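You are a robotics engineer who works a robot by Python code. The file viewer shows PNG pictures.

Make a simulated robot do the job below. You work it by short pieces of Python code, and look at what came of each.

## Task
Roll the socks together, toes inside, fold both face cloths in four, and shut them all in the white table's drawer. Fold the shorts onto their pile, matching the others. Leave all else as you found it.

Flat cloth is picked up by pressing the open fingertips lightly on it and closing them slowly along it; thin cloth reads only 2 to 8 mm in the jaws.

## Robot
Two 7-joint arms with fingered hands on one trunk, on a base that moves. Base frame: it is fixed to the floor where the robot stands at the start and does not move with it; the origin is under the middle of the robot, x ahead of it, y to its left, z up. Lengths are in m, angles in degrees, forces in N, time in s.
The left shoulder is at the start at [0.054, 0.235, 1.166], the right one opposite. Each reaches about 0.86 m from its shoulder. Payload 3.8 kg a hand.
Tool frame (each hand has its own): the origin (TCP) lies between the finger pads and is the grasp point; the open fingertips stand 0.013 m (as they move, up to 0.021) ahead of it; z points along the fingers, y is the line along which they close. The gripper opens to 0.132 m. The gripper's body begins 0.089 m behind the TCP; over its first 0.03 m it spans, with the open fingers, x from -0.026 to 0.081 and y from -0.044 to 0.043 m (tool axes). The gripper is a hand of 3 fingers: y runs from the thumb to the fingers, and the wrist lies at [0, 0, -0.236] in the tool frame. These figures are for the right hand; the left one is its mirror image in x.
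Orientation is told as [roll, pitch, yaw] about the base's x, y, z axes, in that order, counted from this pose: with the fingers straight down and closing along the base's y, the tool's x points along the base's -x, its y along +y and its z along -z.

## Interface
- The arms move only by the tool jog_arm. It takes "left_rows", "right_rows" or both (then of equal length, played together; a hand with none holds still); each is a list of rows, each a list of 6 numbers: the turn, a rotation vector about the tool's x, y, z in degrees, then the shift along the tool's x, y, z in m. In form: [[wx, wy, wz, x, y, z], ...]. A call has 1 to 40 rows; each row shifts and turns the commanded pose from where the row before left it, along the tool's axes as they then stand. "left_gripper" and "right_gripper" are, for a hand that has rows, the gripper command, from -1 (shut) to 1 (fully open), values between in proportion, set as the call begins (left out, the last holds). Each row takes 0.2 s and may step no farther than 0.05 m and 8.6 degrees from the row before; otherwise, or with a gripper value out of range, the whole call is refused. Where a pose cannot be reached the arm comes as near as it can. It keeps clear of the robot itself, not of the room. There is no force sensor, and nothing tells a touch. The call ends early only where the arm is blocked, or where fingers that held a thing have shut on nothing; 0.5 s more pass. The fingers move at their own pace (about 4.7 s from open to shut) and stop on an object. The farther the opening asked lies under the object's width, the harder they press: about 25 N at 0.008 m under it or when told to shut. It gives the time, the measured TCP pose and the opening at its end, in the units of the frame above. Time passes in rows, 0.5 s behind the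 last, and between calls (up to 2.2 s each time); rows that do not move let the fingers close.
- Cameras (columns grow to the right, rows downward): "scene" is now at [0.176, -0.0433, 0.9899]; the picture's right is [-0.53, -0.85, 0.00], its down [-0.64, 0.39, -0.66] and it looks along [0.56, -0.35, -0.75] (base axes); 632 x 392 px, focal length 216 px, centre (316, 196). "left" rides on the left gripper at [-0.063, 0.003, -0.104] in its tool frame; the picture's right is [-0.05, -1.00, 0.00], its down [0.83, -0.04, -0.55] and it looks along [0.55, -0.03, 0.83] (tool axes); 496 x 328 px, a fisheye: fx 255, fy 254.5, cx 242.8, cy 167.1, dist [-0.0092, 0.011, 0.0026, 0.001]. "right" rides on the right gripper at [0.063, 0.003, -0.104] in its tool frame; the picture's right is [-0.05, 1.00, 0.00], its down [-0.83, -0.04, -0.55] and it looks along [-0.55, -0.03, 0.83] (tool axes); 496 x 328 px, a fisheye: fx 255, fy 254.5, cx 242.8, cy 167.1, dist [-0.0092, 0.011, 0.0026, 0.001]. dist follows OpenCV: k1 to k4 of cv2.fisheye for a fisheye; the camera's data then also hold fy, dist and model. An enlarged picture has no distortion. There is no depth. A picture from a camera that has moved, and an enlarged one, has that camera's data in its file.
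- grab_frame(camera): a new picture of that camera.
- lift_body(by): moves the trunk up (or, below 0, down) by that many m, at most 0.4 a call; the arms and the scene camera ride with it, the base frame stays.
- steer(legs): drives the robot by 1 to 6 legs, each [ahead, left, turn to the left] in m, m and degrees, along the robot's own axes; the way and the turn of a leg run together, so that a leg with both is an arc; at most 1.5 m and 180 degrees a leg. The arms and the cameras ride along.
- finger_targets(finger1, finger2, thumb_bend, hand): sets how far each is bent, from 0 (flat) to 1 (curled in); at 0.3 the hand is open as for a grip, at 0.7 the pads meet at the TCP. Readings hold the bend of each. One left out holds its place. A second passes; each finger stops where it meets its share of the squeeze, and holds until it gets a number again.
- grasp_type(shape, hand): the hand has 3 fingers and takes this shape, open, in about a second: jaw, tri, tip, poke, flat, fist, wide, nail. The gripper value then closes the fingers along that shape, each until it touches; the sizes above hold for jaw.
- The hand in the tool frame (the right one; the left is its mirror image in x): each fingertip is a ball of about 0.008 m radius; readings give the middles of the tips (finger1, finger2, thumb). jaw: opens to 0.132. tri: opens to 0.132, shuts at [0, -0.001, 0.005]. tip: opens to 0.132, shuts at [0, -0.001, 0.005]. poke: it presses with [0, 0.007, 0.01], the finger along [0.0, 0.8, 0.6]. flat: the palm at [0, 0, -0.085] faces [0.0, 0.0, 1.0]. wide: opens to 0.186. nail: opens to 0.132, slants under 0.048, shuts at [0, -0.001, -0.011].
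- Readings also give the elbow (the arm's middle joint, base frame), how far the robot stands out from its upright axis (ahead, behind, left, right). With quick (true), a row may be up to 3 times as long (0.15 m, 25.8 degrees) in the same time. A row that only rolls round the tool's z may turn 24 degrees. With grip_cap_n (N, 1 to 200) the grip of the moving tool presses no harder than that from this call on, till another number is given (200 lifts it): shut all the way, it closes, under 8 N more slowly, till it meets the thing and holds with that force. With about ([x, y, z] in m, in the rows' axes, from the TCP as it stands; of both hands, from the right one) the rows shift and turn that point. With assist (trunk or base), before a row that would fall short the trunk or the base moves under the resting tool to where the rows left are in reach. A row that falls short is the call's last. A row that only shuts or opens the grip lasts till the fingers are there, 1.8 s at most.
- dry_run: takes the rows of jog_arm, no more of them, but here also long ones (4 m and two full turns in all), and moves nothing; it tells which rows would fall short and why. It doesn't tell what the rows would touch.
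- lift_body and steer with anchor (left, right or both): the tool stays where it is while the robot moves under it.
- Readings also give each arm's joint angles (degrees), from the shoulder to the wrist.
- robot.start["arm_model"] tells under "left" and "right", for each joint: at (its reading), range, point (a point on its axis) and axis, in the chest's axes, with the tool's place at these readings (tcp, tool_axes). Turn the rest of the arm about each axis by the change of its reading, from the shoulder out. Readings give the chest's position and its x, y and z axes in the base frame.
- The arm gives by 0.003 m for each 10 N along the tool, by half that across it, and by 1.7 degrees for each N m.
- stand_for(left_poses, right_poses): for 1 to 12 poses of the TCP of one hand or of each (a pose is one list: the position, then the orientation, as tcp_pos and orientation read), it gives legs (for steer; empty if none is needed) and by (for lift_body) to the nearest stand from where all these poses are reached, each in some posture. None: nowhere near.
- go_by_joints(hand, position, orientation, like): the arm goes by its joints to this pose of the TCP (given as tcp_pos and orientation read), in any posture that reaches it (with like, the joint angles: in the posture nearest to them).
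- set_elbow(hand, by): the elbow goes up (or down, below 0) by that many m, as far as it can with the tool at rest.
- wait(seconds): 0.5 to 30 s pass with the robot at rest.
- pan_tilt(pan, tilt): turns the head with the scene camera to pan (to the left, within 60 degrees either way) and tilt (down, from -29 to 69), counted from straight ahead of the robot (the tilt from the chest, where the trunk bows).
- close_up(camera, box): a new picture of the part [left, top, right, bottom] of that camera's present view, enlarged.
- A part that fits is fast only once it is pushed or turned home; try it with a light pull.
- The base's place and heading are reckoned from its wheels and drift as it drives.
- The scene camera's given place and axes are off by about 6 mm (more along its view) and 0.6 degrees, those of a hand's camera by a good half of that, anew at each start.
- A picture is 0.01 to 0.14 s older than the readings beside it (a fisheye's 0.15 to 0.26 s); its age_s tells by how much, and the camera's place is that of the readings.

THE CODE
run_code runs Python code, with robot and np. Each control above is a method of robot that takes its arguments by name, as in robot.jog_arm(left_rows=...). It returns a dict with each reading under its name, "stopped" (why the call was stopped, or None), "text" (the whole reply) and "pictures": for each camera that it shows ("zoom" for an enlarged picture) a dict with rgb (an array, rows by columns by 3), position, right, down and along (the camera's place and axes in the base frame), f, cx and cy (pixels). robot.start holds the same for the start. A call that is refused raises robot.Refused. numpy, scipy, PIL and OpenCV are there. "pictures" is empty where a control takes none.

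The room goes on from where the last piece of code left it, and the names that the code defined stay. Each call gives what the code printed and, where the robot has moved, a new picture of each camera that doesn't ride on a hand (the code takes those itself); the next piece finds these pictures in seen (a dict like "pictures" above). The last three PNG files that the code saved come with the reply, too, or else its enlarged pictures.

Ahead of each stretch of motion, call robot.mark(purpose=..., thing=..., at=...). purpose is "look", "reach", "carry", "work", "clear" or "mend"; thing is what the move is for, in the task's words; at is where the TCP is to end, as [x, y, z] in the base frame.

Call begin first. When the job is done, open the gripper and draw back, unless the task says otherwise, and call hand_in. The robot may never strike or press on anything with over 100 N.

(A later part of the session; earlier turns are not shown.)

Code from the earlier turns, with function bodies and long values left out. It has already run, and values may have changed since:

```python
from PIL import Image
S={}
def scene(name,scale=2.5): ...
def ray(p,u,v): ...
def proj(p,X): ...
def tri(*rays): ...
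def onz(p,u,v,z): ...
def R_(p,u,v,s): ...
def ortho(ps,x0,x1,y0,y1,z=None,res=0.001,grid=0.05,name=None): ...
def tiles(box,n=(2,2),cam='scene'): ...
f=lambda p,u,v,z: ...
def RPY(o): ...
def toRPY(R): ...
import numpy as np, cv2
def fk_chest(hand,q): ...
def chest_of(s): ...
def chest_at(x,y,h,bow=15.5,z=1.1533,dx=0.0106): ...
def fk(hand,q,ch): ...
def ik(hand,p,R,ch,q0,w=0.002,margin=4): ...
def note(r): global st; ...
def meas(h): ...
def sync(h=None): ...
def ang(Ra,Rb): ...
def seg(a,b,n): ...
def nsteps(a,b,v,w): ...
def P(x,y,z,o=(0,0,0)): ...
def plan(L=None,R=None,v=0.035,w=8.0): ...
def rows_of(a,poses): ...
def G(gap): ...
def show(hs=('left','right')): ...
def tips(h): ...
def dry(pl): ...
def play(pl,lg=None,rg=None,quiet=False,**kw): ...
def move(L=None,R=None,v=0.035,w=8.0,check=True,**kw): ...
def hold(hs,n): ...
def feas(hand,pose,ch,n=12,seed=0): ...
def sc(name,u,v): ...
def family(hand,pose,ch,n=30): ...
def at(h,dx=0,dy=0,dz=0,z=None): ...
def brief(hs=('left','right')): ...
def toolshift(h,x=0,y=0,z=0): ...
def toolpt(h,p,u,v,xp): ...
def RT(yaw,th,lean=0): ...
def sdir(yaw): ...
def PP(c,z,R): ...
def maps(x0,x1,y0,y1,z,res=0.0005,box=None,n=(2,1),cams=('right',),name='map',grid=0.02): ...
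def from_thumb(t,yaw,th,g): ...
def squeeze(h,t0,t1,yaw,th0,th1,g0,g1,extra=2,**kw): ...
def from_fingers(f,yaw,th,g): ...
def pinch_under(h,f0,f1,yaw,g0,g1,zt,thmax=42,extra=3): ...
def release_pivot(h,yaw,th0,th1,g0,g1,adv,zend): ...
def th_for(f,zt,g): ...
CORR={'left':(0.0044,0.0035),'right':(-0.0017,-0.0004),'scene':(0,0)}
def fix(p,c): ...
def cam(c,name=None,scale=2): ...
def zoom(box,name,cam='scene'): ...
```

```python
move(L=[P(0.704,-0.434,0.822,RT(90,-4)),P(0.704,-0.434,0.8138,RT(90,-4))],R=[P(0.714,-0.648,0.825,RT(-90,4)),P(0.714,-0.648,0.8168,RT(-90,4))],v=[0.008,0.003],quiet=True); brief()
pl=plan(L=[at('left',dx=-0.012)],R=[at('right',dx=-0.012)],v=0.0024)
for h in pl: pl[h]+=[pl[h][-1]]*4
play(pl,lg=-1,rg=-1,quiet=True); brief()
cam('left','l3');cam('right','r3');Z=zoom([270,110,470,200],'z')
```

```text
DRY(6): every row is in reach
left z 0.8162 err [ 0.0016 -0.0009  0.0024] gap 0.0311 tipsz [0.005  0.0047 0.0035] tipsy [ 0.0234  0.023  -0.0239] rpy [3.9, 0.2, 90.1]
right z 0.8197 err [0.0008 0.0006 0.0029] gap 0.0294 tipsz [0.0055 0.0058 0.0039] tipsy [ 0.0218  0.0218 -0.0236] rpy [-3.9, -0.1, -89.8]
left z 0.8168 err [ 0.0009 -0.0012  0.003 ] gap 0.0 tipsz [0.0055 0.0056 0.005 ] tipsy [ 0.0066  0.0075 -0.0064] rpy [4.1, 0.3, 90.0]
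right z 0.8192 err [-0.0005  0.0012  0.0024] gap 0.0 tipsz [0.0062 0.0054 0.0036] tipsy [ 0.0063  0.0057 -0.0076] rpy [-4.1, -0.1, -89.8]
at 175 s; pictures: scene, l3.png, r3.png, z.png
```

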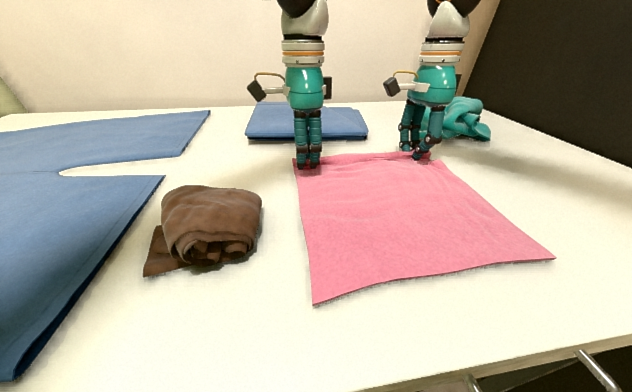

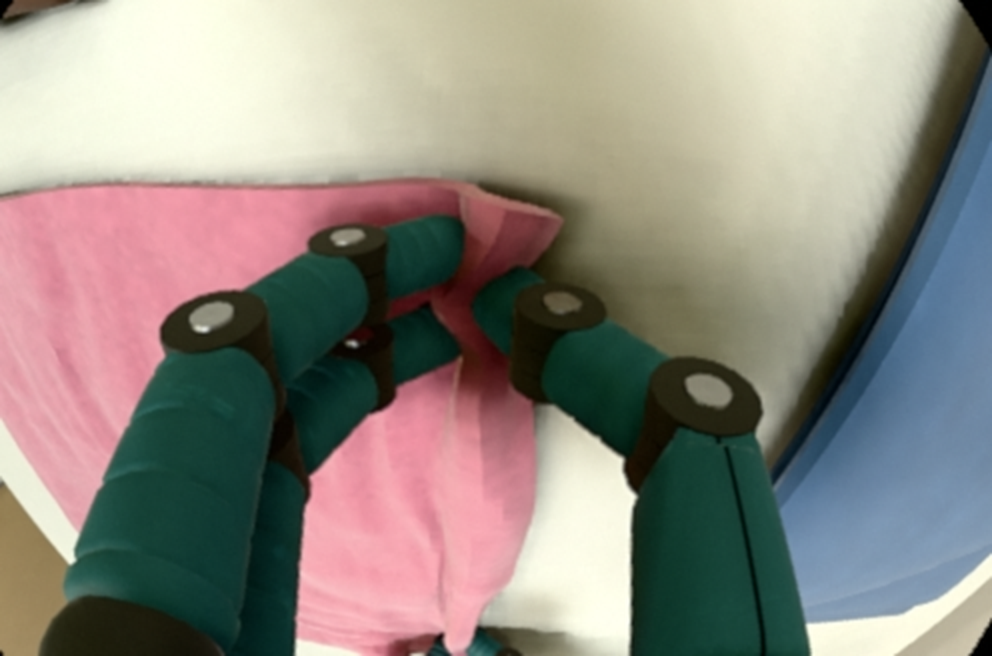

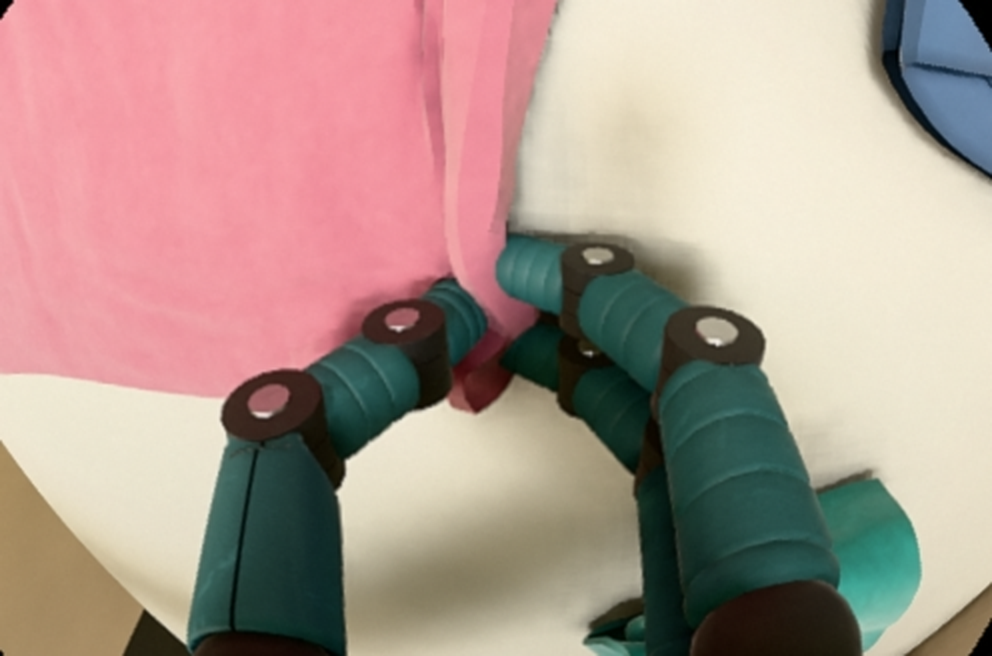

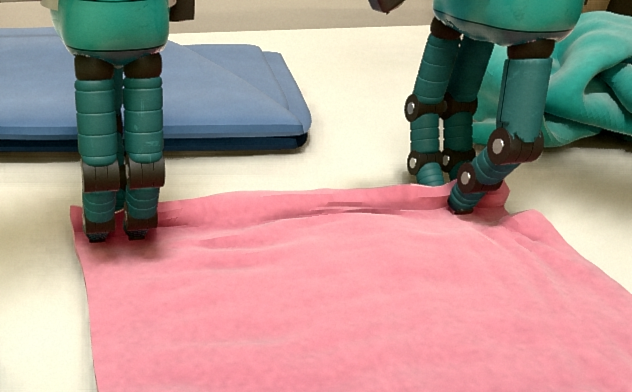

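```python
robot.mark(purpose="work",thing="pink face cloth (first fold)",at=[0.478,-0.648,0.83])
arc=[(0.680,0.848,0,0),(0.638,0.885,3,4),(0.580,0.900,8,10),(0.525,0.885,14,18),(0.490,0.852,19,22)]
move(L=[P(x-0.003,-0.434,z-0.003,RT(90,t)) for x,z,t,l in arc],R=[P(x+0.003,-0.648,z,RT(-90,-t,l)) for x,z,t,l in arc],v=0.018)
cam('left','l3');cam('right','r3');Z=zoom([260,110,620,334],'z')
```

```text
DRY(18): every row is in reach
left tcp [ 0.4879 -0.4349  0.8496] rpy [-18.9, -0.1, 90.0] err [ 0.0009 -0.0009  0.0006] 0.1 gap 0.0 bend [0.71, 0.71, 0.7] q [117.7, 18.7, -101.2, 118.4, -109.4, 71.4, 129.4] elb [0.525, -0.2029, 1.2219]
right tcp [ 0.493  -0.6483  0.8525] rpy [19.1, 21.8, -89.8] err [ 0.     -0.0003  0.0005] 0.3 gap 0.0 bend [0.71, 0.71, 0.7] q [96.6, 106.3, -116.7, 142.4, 57.8, -27.5, 72.2] elb [0.2689, -0.922, 1.2379]
t 179.2 base [0.1547, -0.3737, 0.1] out [0.44, 0.28, 0.31, 0.62] chest [0.168, -0.3758, 1.154] stopped None
at 179 s; pictures: scene, l3.png, r3.png, z.png
```

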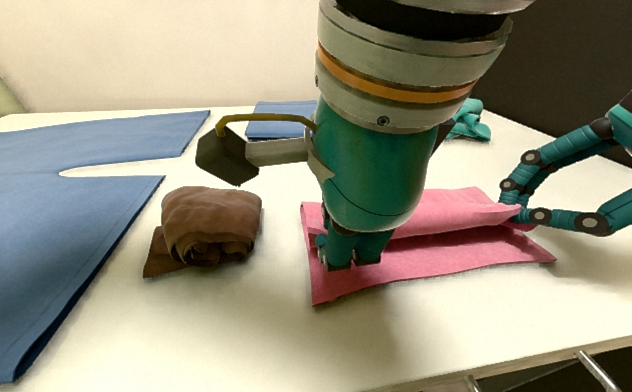

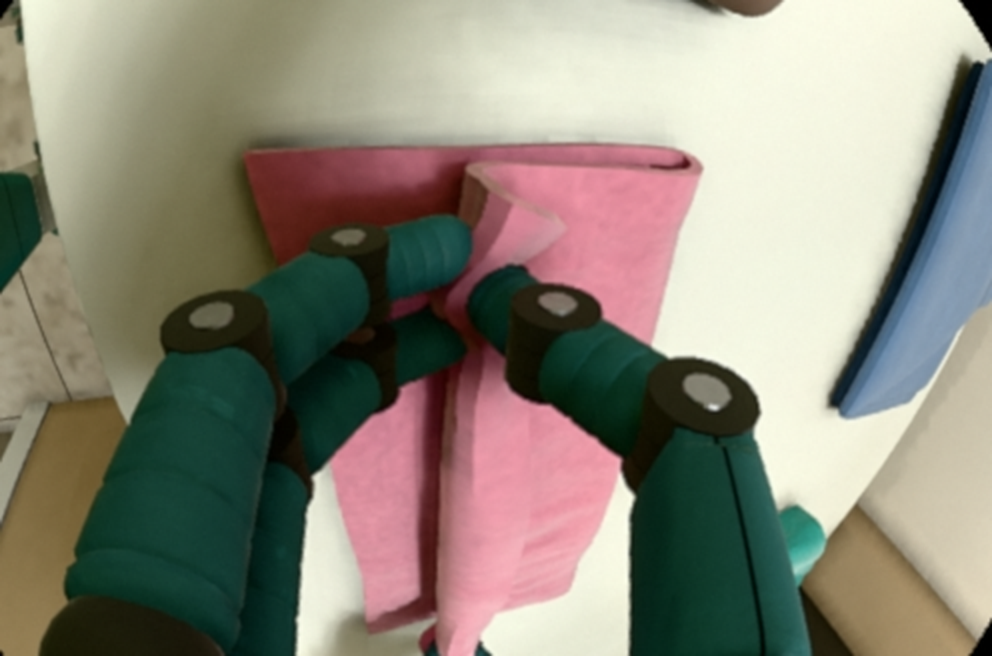

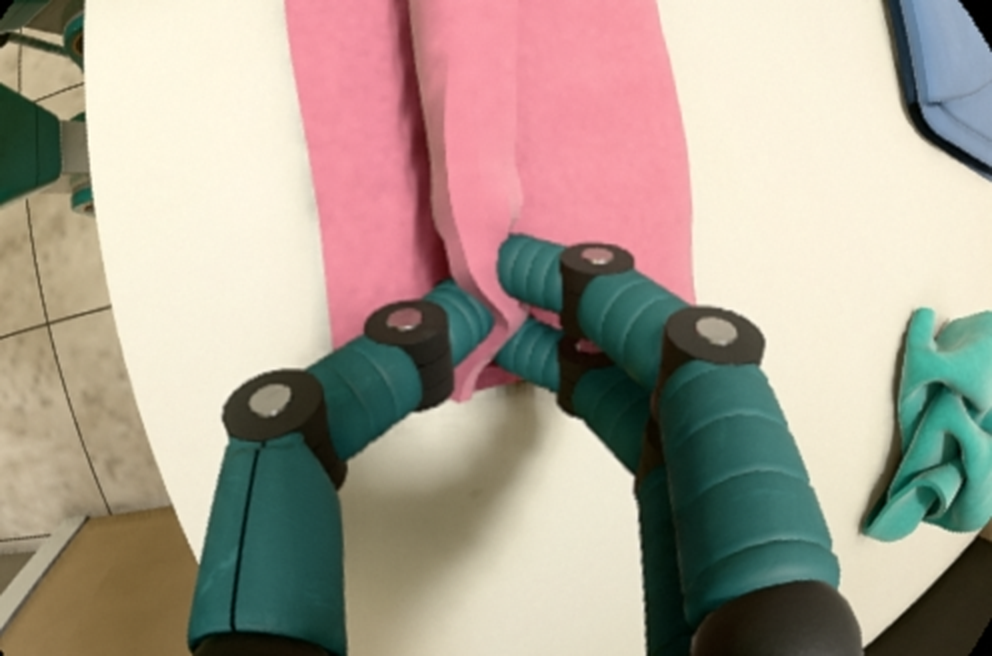

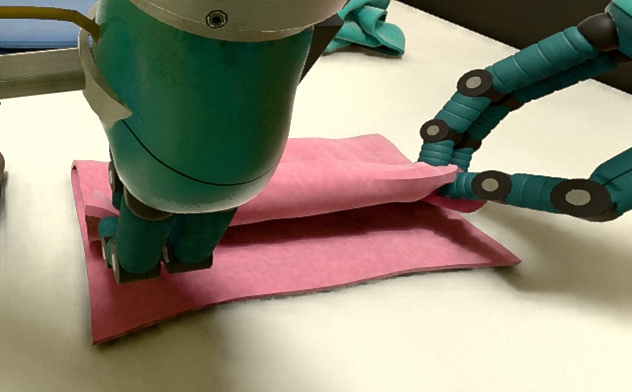

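```python
l3=S['l3'];r3=S['r3']
print('L near corner',onz(l3,123,76.5,0.807),'fold',onz(l3,351,82,0.812),'far end near corner',onz(l3,184,316,0.807),'fold R',onz(l3,286,294,0.812))
print('R near edge',onz(r3,165,170,0.808),onz(r3,143,2,0.808),'fold',onz(r3,346,145,0.813),onz(r3,329,2,0.813))
print('scene', onz(Z,93,343,0.807),onz(Z,521,262,0.807),onz(Z,73,161,0.815),onz(Z,378,135,0.815))
```

```text
L near corner [ 0.4364 -0.4034  0.807 ] fold [ 0.5875 -0.4102  0.812 ] far end near corner [ 0.4407 -0.6956  0.807 ] fold R [ 0.5844 -0.7003  0.812 ]
R near edge [ 0.452  -0.6525  0.808 ] [ 0.4553 -0.5415  0.808 ] fold [ 0.5834 -0.6621  0.813 ] [ 0.5906 -0.5484  0.813 ]
scene [ 0.4467 -0.4034  0.807 ] [ 0.4505 -0.6739  0.807 ] [ 0.5863 -0.4096  0.815 ] [ 0.5766 -0.6751  0.815 ]
at 179 s; pictures: none, as the robot has not moved
```

```python
move(L=[P(0.474,-0.434,0.828,RT(90,20))],R=[P(0.480,-0.648,0.834,RT(-90,-20,22))],v=0.008,quiet=True); brief()
pl=plan(L=[P(0.474,-0.434,0.836,RT(90,14)),P(0.478,-0.434,0.875,RT(90,5))],R=[P(0.480,-0.648,0.842,RT(-90,-14,22)),P(0.495,-0.648,0.88,RT(-90,-5,18))],v=[0.0012,0.012])
dry(pl); play(pl,lg=G(0.04),rg=G(0.04))
cam('left','l3');cam('right','r3');Z=zoom([260,110,620,334],'z')
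```

```text
DRY(4): every row is in reach
left z 0.8287 err [ 0.0017 -0.0005  0.0007] gap 0.0 tipsz [0.0053 0.0053 0.005 ] tipsy [ 0.0056  0.0062 -0.0064] rpy [-19.8, 0.1, 90.1]
right z 0.8350 err [-0.0011  0.0002  0.001 ] gap 0.0 tipsz [0.0062 0.0054 0.0036] tipsy [ 0.0063  0.0057 -0.0076] rpy [19.9, 21.7, -89.8]
DRY(11): every row is in reach
left tcp [ 0.4798 -0.4339  0.8756] rpy [-5.1, 0.3, 89.9] err [0.0018 0.0001 0.0006] 0.3 gap 0.0416 bend [0.58, 0.58, 0.57] q [116.8, 25.3, -95.1, 114.4, -92.0, 68.2, 113.0] elb [0.53, -0.167, 1.228]
right tcp [ 0.4953 -0.6485  0.881 ] rpy [5.1, 17.7, -90.1] err [ 0.0003 -0.0005  0.001 ] 0.3 gap 0.0402 bend [0.58, 0.58, 0.58] q [111.0, 102.1, -117.0, 135.9, 93.9, -44.5, 49.3] elb [0.297, -0.912, 1.25]
t 183.8 base [0.1547, -0.3737, 0.1] out [0.44, 0.28, 0.3, 0.62] chest [0.1687, -0.3757, 1.1525] stopped None
at 184 s; pictures: scene, l3.png, r3.png, z.png
```

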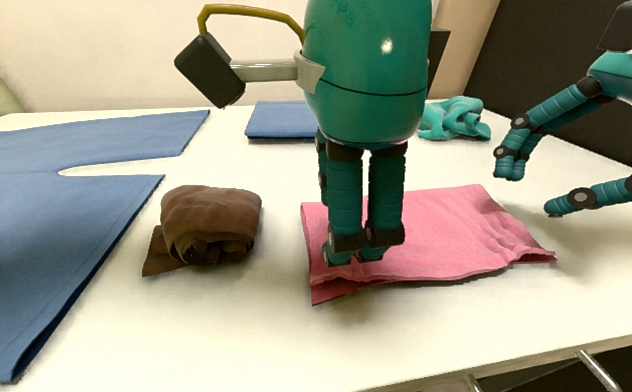

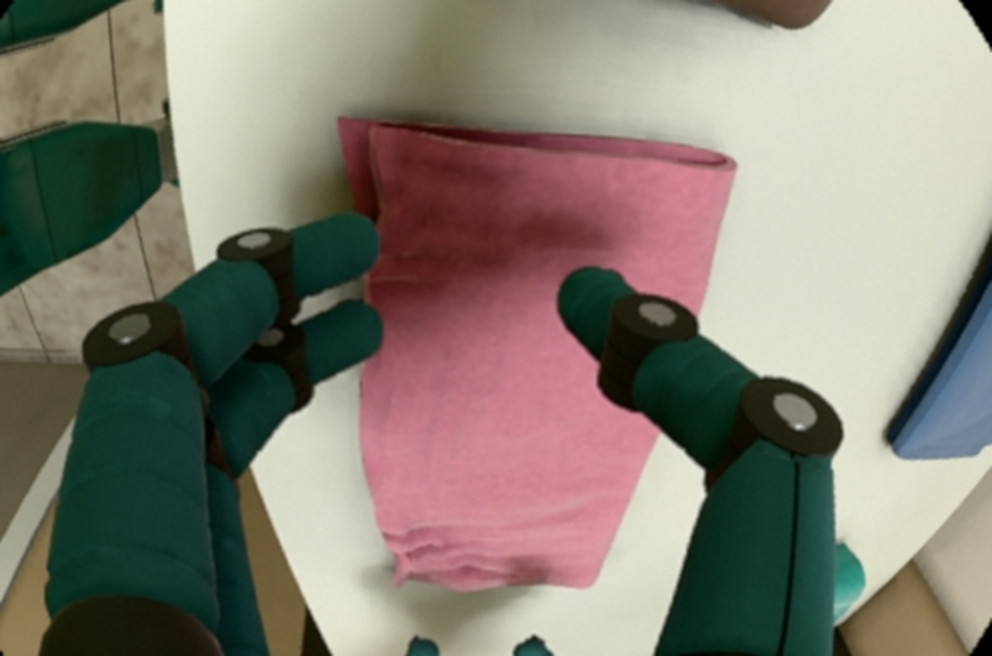

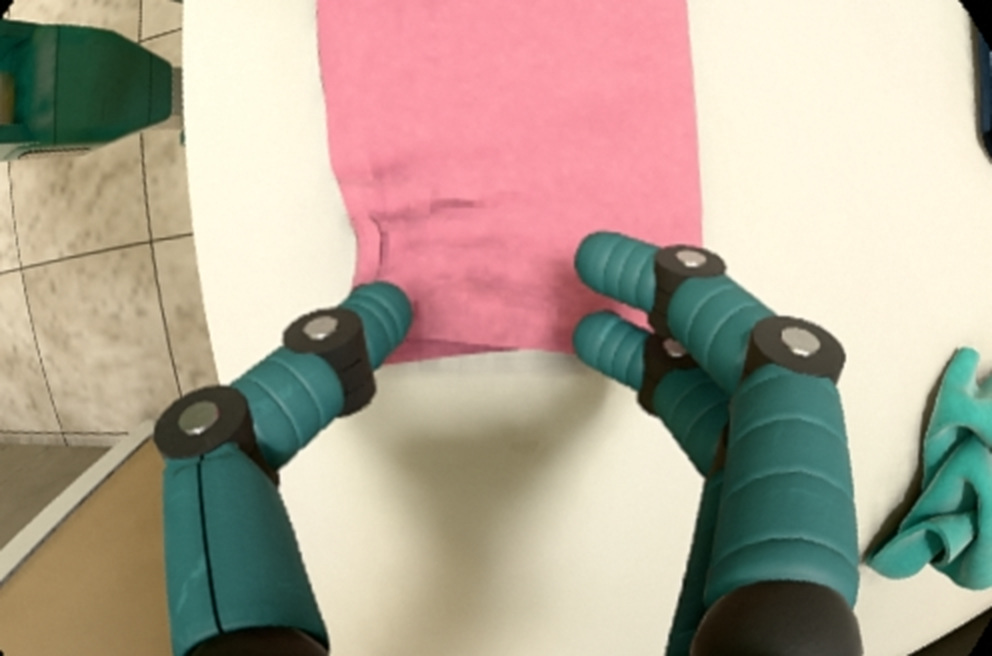

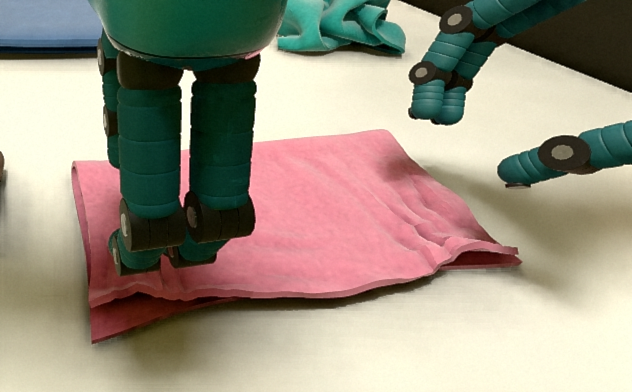

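```python
robot.mark(purpose="reach",thing="pink face cloth (second fold)",at=[0.517,-0.419,0.82])
move(L=[P(0.53,-0.28,0.93,RT(60,0)),P(0.56,-0.20,0.93,RT(40,0)),P(0.56,-0.19,0.93,RT(30,0))],R=[P(0.52,-0.60,0.88,RT(-55,0,5)),P(0.517,-0.47,0.87,RT(-15,3)),P(0.517,-0.420,0.848,RT(0,6))],v=0.03,w=8,rg=G(0.034))
cam('right','r3')
maps(0.40,0.64,-0.72,-0.34,0.810,res=0.0005,cams=('right',))
```

```text
DRY(14): every row is in reach
left tcp [ 0.561  -0.1904  0.9295] rpy [-0.1, 0.3, 30.2] err [ 0.001  -0.0004 -0.0005] 0.4 gap 0.0416 bend [0.58, 0.58, 0.57] q [110.9, 71.4, -94.6, 122.1, -81.5, 72.4, 11.3] elb [0.442, 0.0722, 1.2511]
right tcp [ 0.5161 -0.4204  0.8487] rpy [-6.4, 0.3, 0.1] err [-0.0009 -0.0004  0.0007] 0.5 gap 0.0338 bend [0.6, 0.6, 0.6] q [116.1, 37.3, -105.3, 115.3, 93.6, -65.2, 8.2] elb [0.528, -0.651, 1.2361]
t 187.2 base [0.1547, -0.3738, 0.1] out [0.48, 0.28, 0.52, 0.35] chest [0.1687, -0.3761, 1.1523] stopped None
at 187 s; pictures: scene, r3.png, map.png
```

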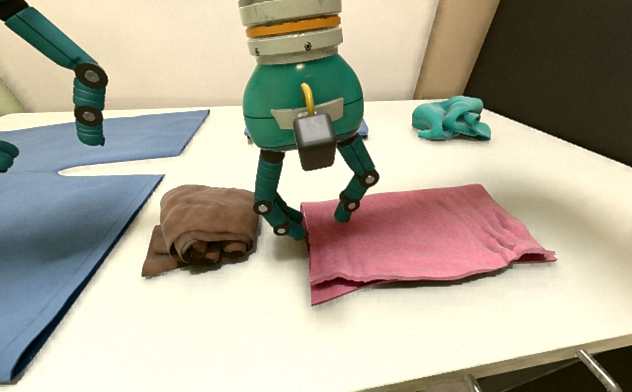

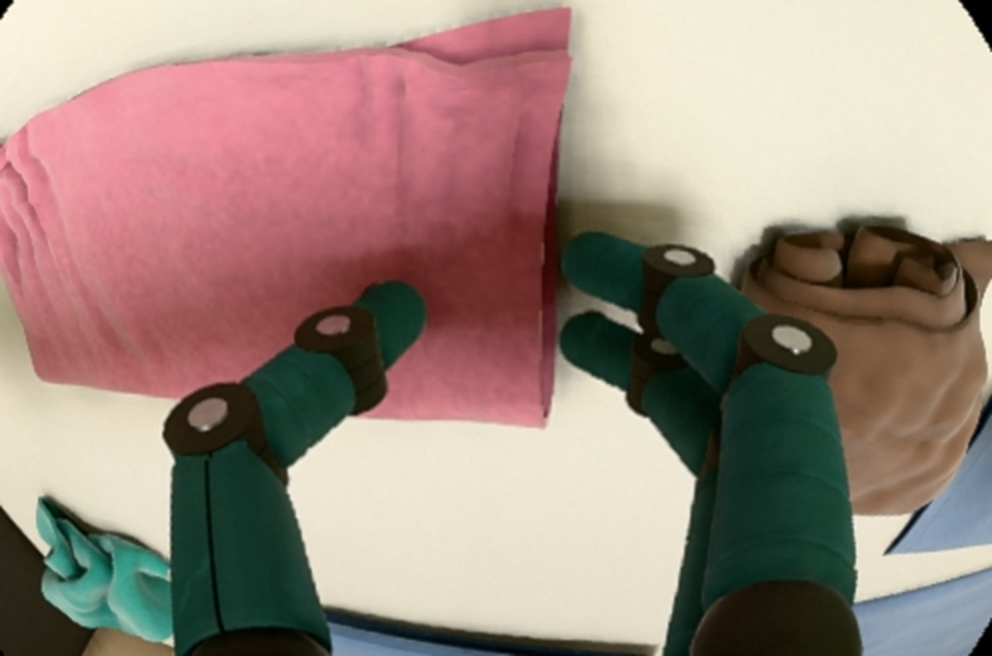

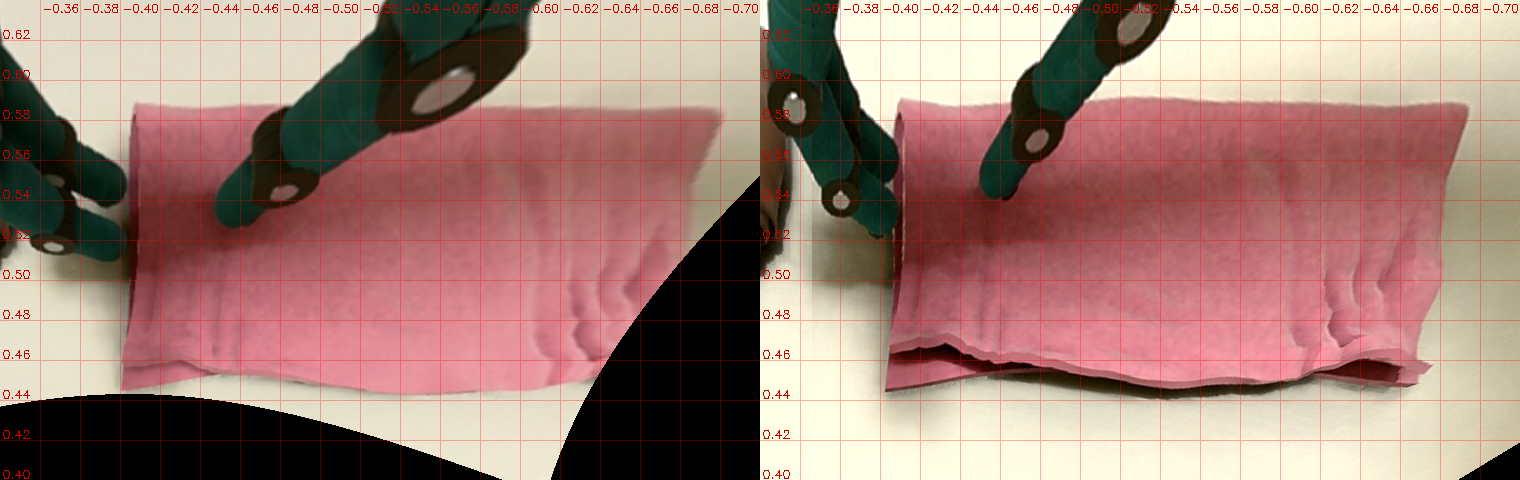

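```python
move(R=[P(0.518,-0.420,0.826,RT(0,8)),P(0.518,-0.420,0.8178,RT(0,8))],v=[0.008,0.003],quiet=True); brief(('right',))
pl=plan(R=[P(0.518,-0.433,0.8172,RT(0,8))],v=0.0024); pl['right']+=[pl['right'][-1]]*4
play(pl,rg=-1,quiet=True); brief(('right',))
robot.mark(purpose="work",thing="pink face cloth (second fold)",at=[0.518,-0.655,0.84])
move(R=[P(0.518,-0.447,0.850,RT(0,4)),P(0.518,-0.488,0.888,RT(0,-5))],v=0.016,quiet=True)
cam('right','r3');Z=zoom([260,110,620,334],'z')
```

```text
DRY(6): every row is in reach
right z 0.8202 err [-0.0009  0.0008  0.0024] gap 0.034 tipsz [0.0046 0.0051 0.0044] tipsy [ 0.0249  0.0241 -0.0265] rpy [-7.8, 0.1, 0.0]
right z 0.8193 err [-0.0009  0.0005  0.0021] gap 0.0011 tipsz [0.0048 0.0065 0.0039] tipsy [ 0.0039  0.005  -0.016 ] rpy [-8.4, 0.0, 0.0]
DRY(7): every row is in reach
at 193 s; pictures: scene, r3.png, z.png
```

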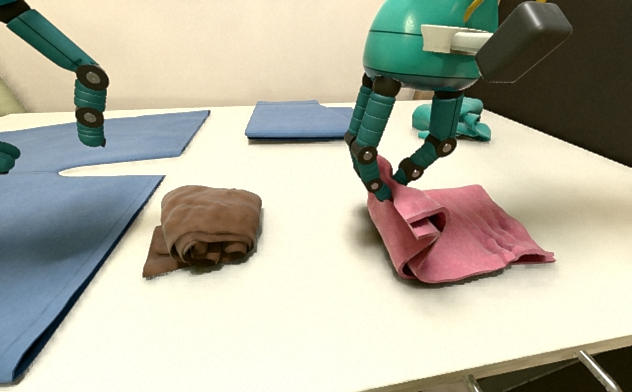

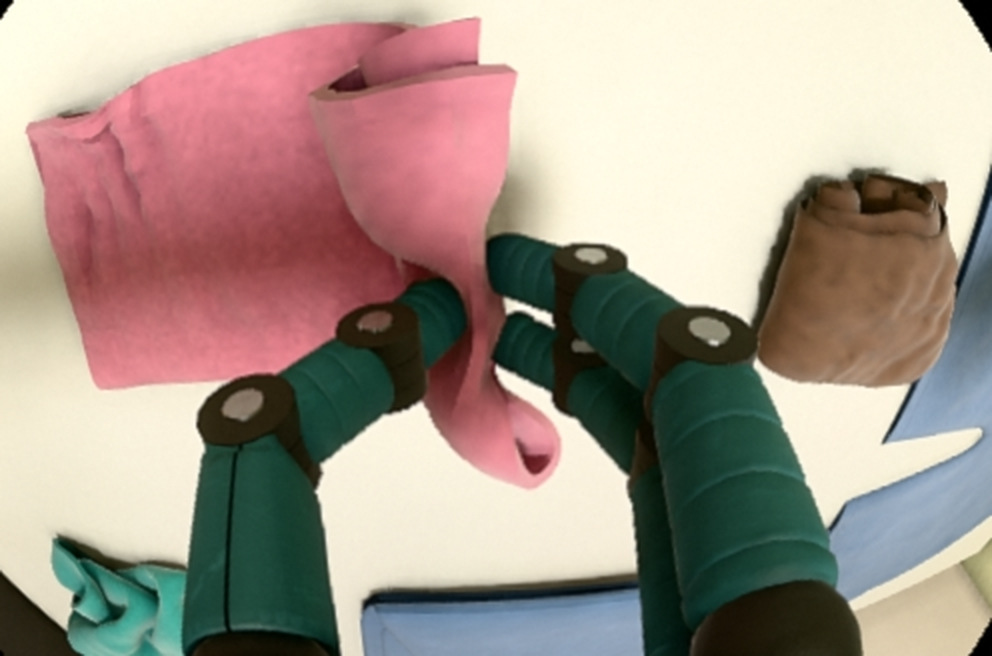

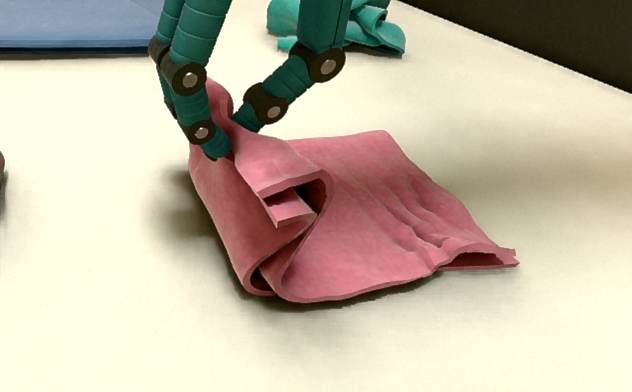

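```python
move(R=[P(0.518,-0.545,0.902,RT(0,-15)),P(0.518,-0.60,0.888,RT(0,-28)),P(0.518,-0.638,0.858,RT(0,-40)),P(0.518,-0.652,0.840,RT(0,-44))],v=0.016)
cam('right','r3');Z=zoom([330,130,630,316],'z0')
```

```text
DRY(14): every row is in reach
right tcp [ 0.5181 -0.6521  0.8414] rpy [43.9, 0.2, 0.1] err [ 0.0001 -0.0001  0.0014] 0.2 gap 0.0008 bend [0.71, 0.7, 0.67] q [83.1, 96.7, -103.9, 112.3, 150.1, -40.4, -103.5] elb [0.317, -0.916, 1.2082]
t 196.3 base [0.1547, -0.3737, 0.1] out [0.48, 0.28, 0.52, 0.62] chest [0.1687, -0.3758, 1.1529] stopped None
at 196 s; pictures: scene, r3.png, z0.png
```

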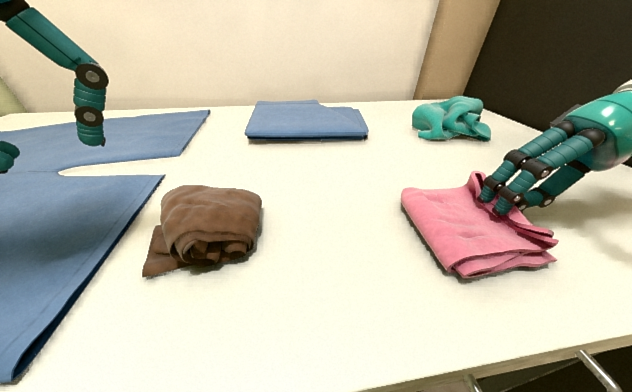

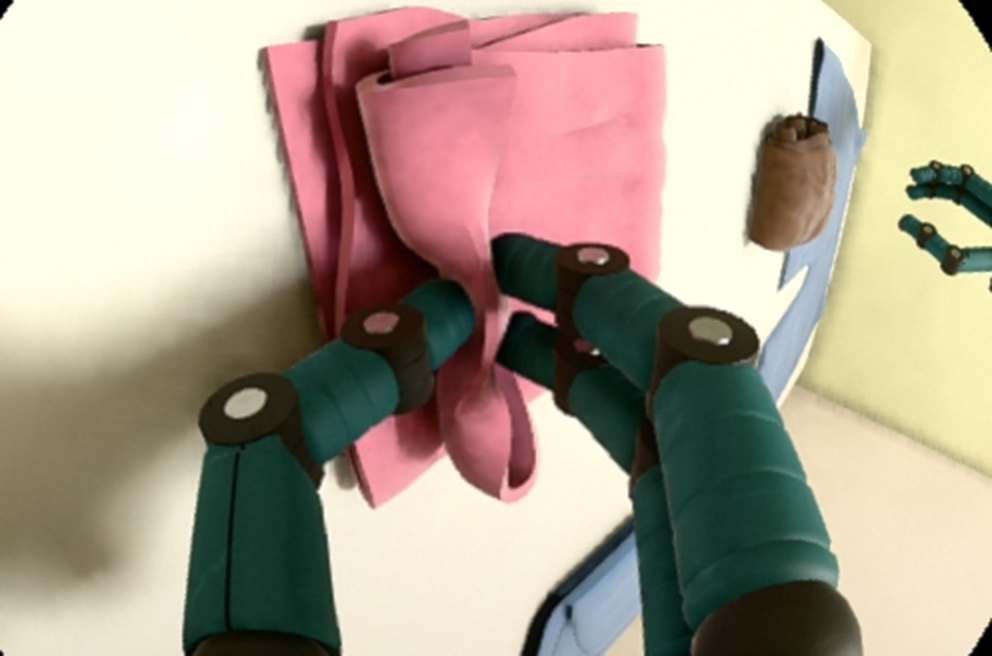

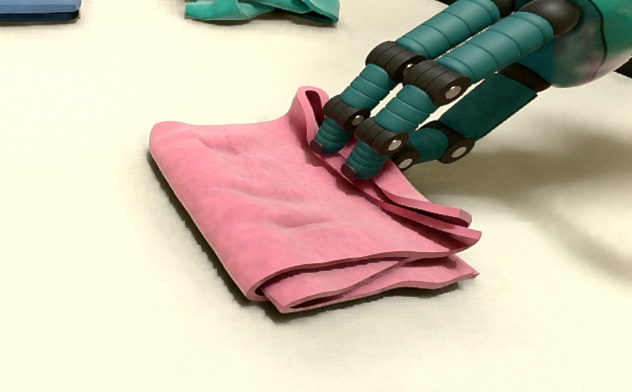

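```python
robot.mark(purpose="clear",thing="pink face cloth",at=[0.518,-0.68,0.89])
pl=plan(R=[P(0.518,-0.668,0.846,RT(0,-32)),P(0.518,-0.695,0.850,RT(0,-15)),P(0.518,-0.68,0.895,RT(-15,0))],v=[0.0028,0.007,0.014],w=6)
dry(pl); play(pl,rg=G(0.05))
cam('right','r3');Z=zoom([330,130,630,316],'z0')
maps(0.40,0.64,-0.74,-0.50,0.818,res=0.0005,cams=('right',))
```

```text
DRY(15): every row is in reach
right tcp [ 0.5184 -0.6801  0.8967] rpy [-0.3, 0.1, -15.1] err [ 0.0004 -0.0001  0.0017] 0.3 gap 0.05 bend [0.55, 0.55, 0.55] q [109.4, 92.5, -106.4, 130.4, 92.1, -66.3, -17.4] elb [0.3481, -0.8931, 1.2531]
t 199.8 base [0.1547, -0.3737, 0.1] out [0.48, 0.28, 0.52, 0.6] chest [0.1682, -0.3757, 1.1538] stopped None
at 200 s; pictures: scene, r3.png, z0.png, map.png
```

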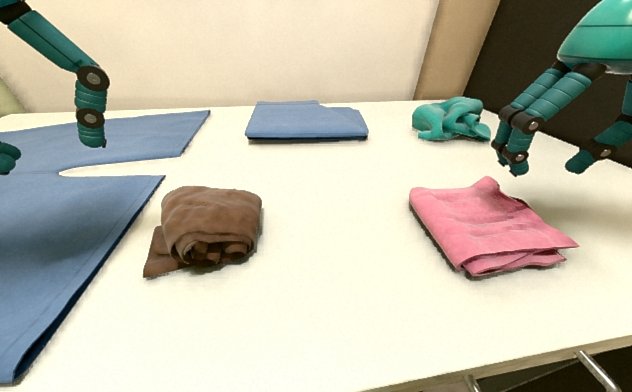

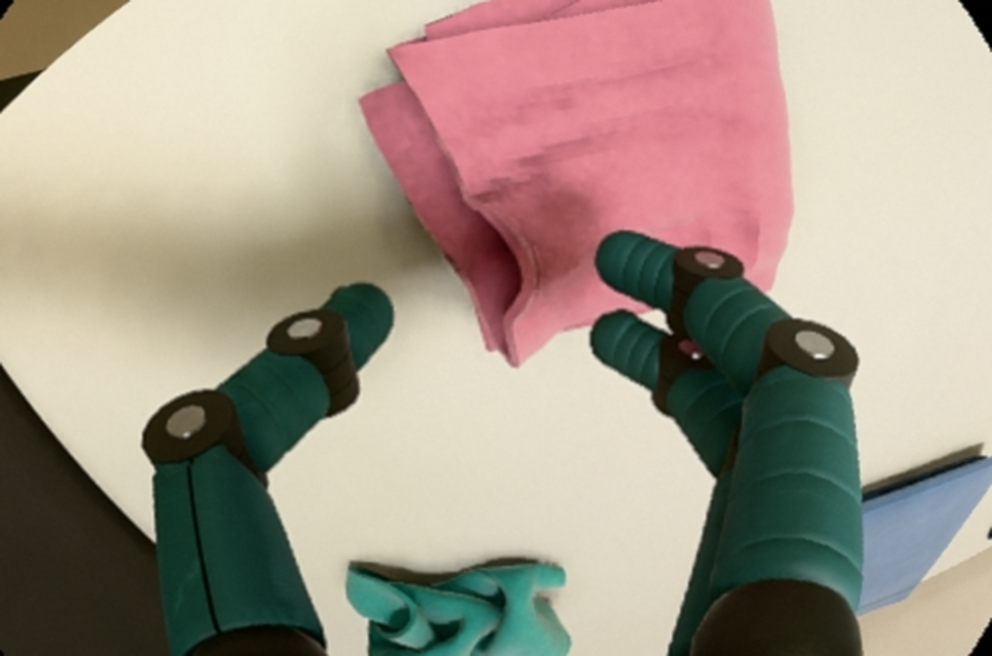

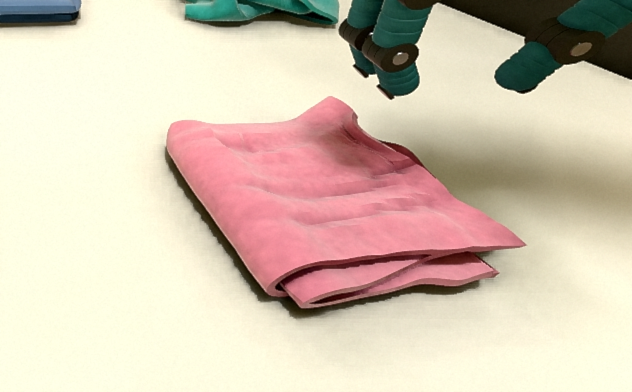

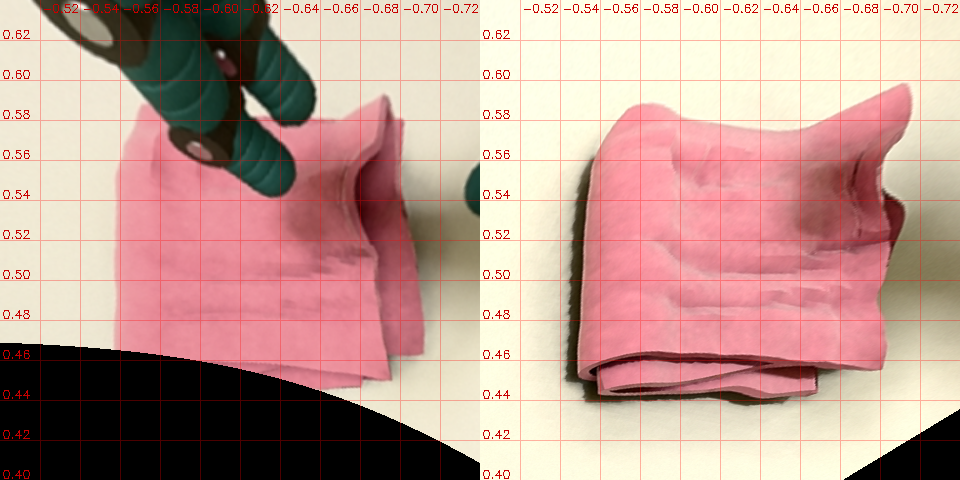

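```python
Z=zoom([450,215,600,308],'z0')
Zr=zoom([150,0,300,100],'zr','right')
```

```text
at 200 s; pictures: z0.png, zr.png
```

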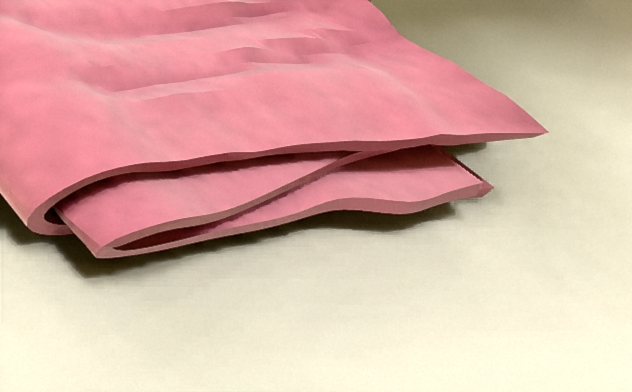

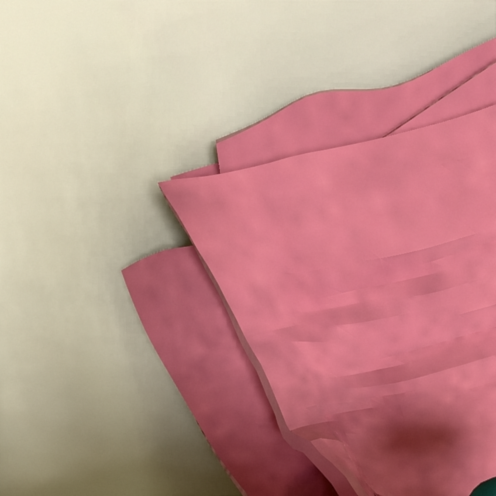

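```python
robot.mark(purpose="carry",thing="folded pink face cloth (aside)",at=[0.505,-0.775,0.82])
move(R=[P(0.516,-0.56,0.885,RT(-65,0)),P(0.516,-0.525,0.85,RT(-82,0)),P(0.516,-0.528,0.8195,RT(-82,0))],v=[0.025,0.015,0.012],rg=G(0.07),quiet=True)
move(R=[P(0.508,-0.775,0.8195,RT(-82,0))],v=0.018)
move(R=[P(0.53,-0.755,0.87,RT(-70,0))],v=0.02,quiet=True)
cam('right','r3')
```

```text
DRY(14): every row is in reach
DRY(14): every row is in reach
right tcp [ 0.5086 -0.7757  0.8212] rpy [0.1, -0.2, -81.6] err [ 0.0006 -0.0007  0.0017] 0.5 gap 0.0689 bend [0.49, 0.49, 0.49] q [98.8, 99.1, -113.5, 122.0, 85.8, -54.1, 33.6] elb [0.3101, -0.913, 1.2339]
t 206.4 base [0.1547, -0.3737, 0.1] out [0.48, 0.28, 0.52, 0.61] chest [0.1683, -0.3758, 1.1534] stopped None
DRY(3): every row is in reach
at 207 s; pictures: scene, r3.png
```

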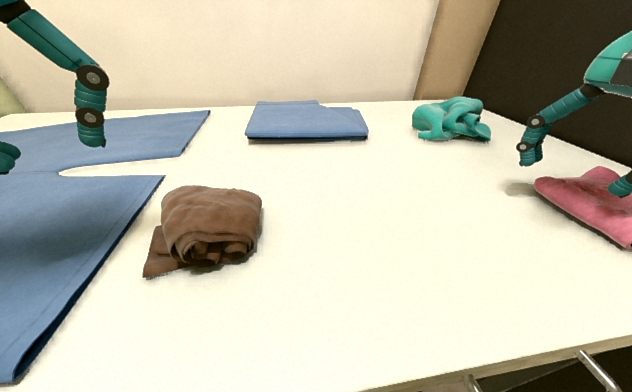

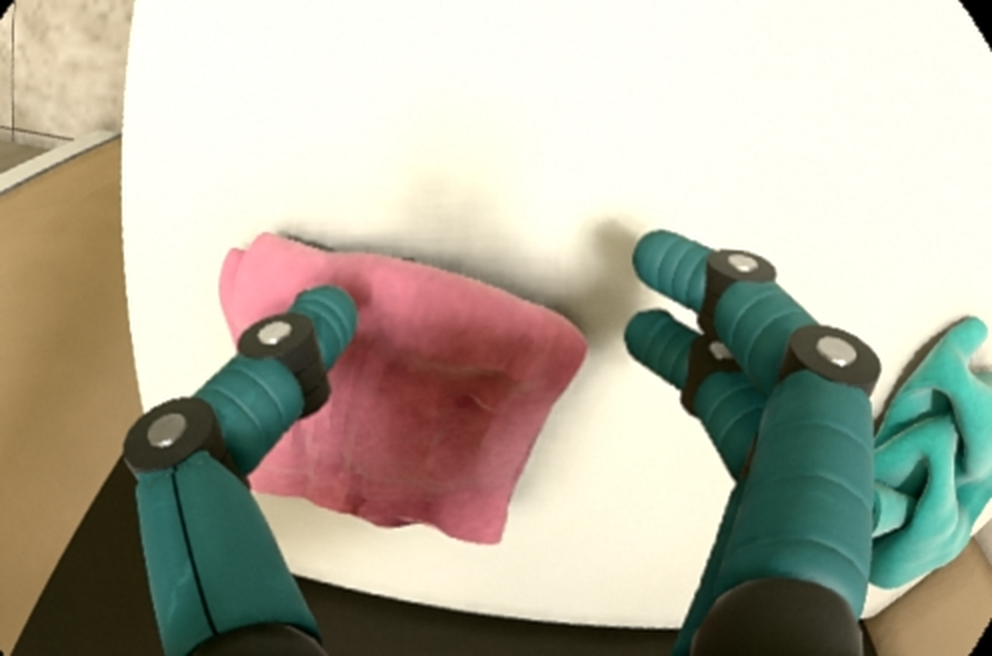

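```python
Z=zoom([402,88,502,150],'z0')
Zr=zoom([416,150,496,300],'zr','right')
```

```text
at 207 s; pictures: z0.png, zr.png
```

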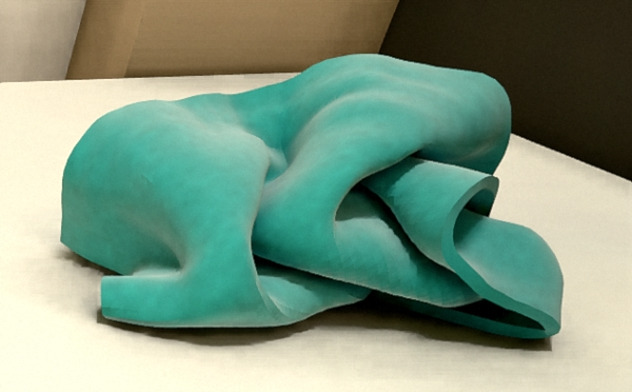

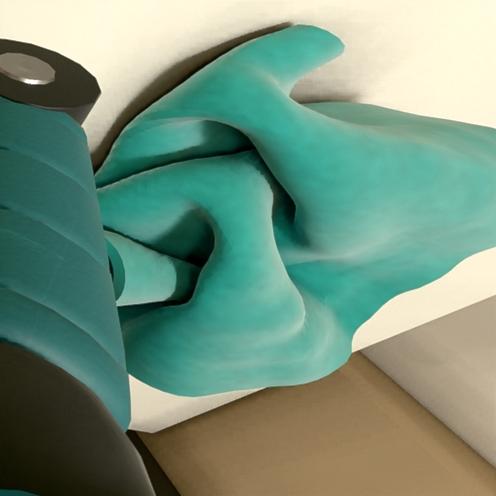

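```python
robot.mark(purpose="reach",thing="teal face cloth",at=[0.76,-0.80,0.90])
move(R=[P(0.64,-0.78,0.92,RT(-30,0,-5)),P(0.74,-0.79,0.93,RT(0,0,-12))],v=0.03,rg=G(0.09))
cam('right','r3')
Zr=zoom([130,60,360,290],'zr','right')
Z=zoom([402,88,502,150],'z0')
```

```text
DRY(10): every row is in reach
right tcp [ 0.7414 -0.789   0.9308] rpy [-0.2, -11.8, 0.3] err [0.0014 0.001  0.0008] 0.4 gap 0.0886 bend [0.43, 0.43, 0.44] q [106.0, 79.5, -101.7, 80.8, 103.7, -62.5, -69.3] elb [0.4118, -0.8571, 1.237]
t 209.8 base [0.1548, -0.3737, 0.1] out [0.6, 0.28, 0.52, 0.56] chest [0.1683, -0.3756, 1.1529] stopped None
at 210 s; pictures: scene, r3.png, zr.png, z0.png
```

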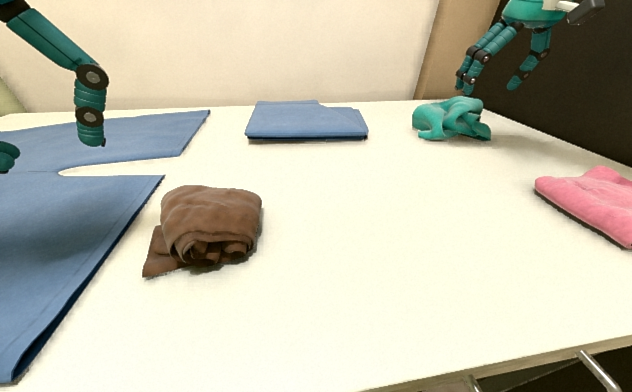

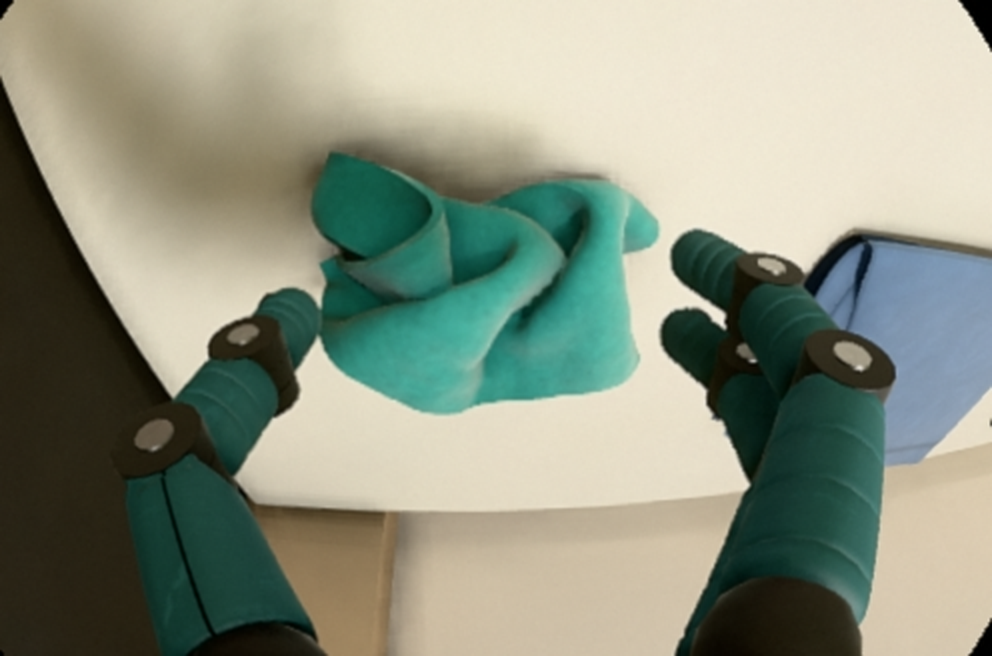

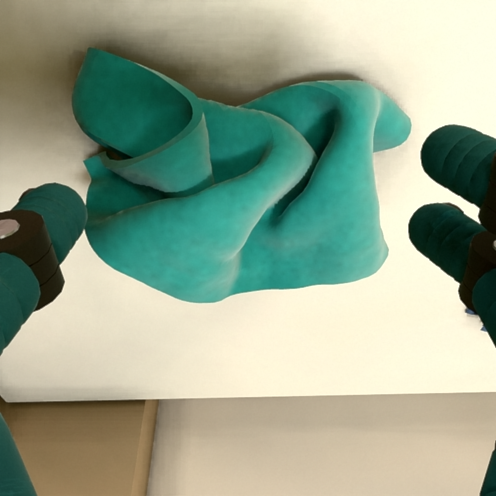

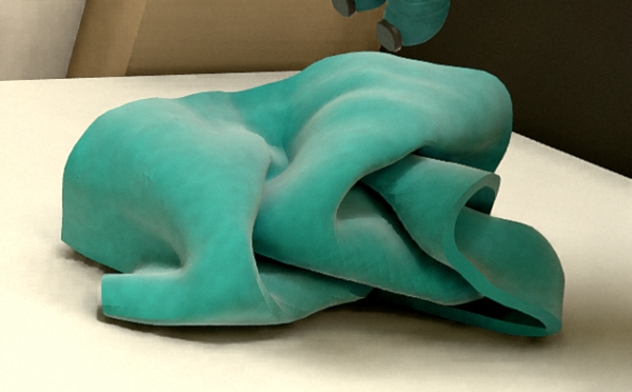

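```python
Z2=zoom([148,68,240,170],'zr2','right')
print('sharp fold',tri(ray(Zr,90,48),ray(Z,556,330)))
print('loop top',tri(ray(Zr,125,160),ray(Z,492,180)))
print('loop side',tri(ray(Zr,195,110),ray(Z,448,245)))
print('left nub',tri(ray(Zr,408,122),ray(Z,102,295)))
print('small piece', [onz(Zr,86,161,z) for z in (0.805,0.82,0.835)])
Z3=zoom([462,108,502,145],'z3')
```

```text
sharp fold (array([ 0.7507, -0.8633,  0.8015]), [0.0019, 0.0019])
loop top (array([ 0.786 , -0.8462,  0.8446]), [0.0005, 0.0005])
loop side (array([ 0.7658, -0.8145,  0.8321]), [0.004, 0.004])
left nub (array([ 0.7939, -0.7074,  0.8093]), [0.0023, 0.0023])
small piece [array([ 0.8154, -0.8815,  0.805 ]), array([ 0.8043, -0.8749,  0.82  ]), array([ 0.7932, -0.8683,  0.835 ])]
at 210 s; pictures: zr2.png, z3.png
```

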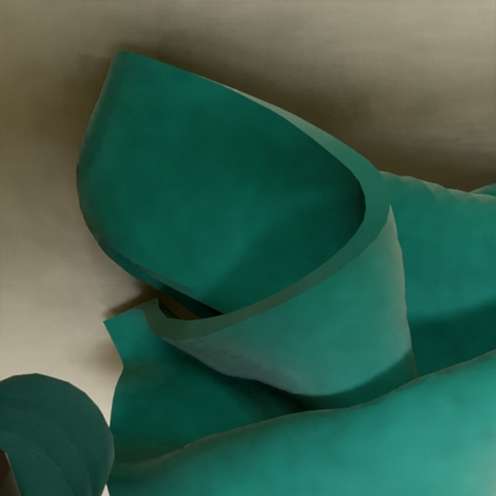

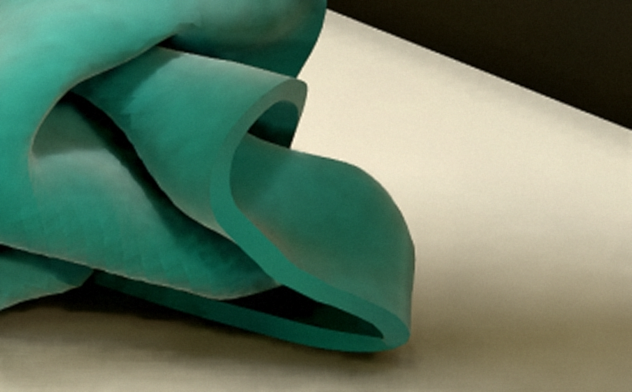

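```python
robot.mark(purpose="reach",thing="teal face cloth (edge by a corner)",at=[0.786,-0.838,0.837])
o=RT(30,0,-20); tg=np.array([0.786,-0.838,0.837])
move(R=[(tg-o[:,2]*0.05,o),(tg,o)],v=[0.015,0.01],rg=G(0.058)); print(tips('right'))
cam('right','r3');Z=zoom([422,88,522,150],'z0')
```

```text
DRY(11): every row is in reach
right tcp [ 0.7867 -0.8367  0.8386] rpy [-0.1, -19.8, 30.0] err [0.0007 0.0013 0.0016] 0.2 gap 0.0572 bend [0.53, 0.53, 0.53] q [86.6, 71.1, -91.9, 55.4, 120.4, -52.4, -125.9] elb [0.436, -0.8479, 1.1582]
t 212.3 base [0.1548, -0.3737, 0.1] out [0.66, 0.28, 0.52, 0.56] chest [0.1687, -0.3755, 1.1524] stopped None
[[ 0.7596 -0.8089  0.8298]
 [ 0.7788 -0.7981  0.8384]
 [ 0.8066 -0.8688  0.8353]]
at 213 s; pictures: scene, r3.png, z0.png
```

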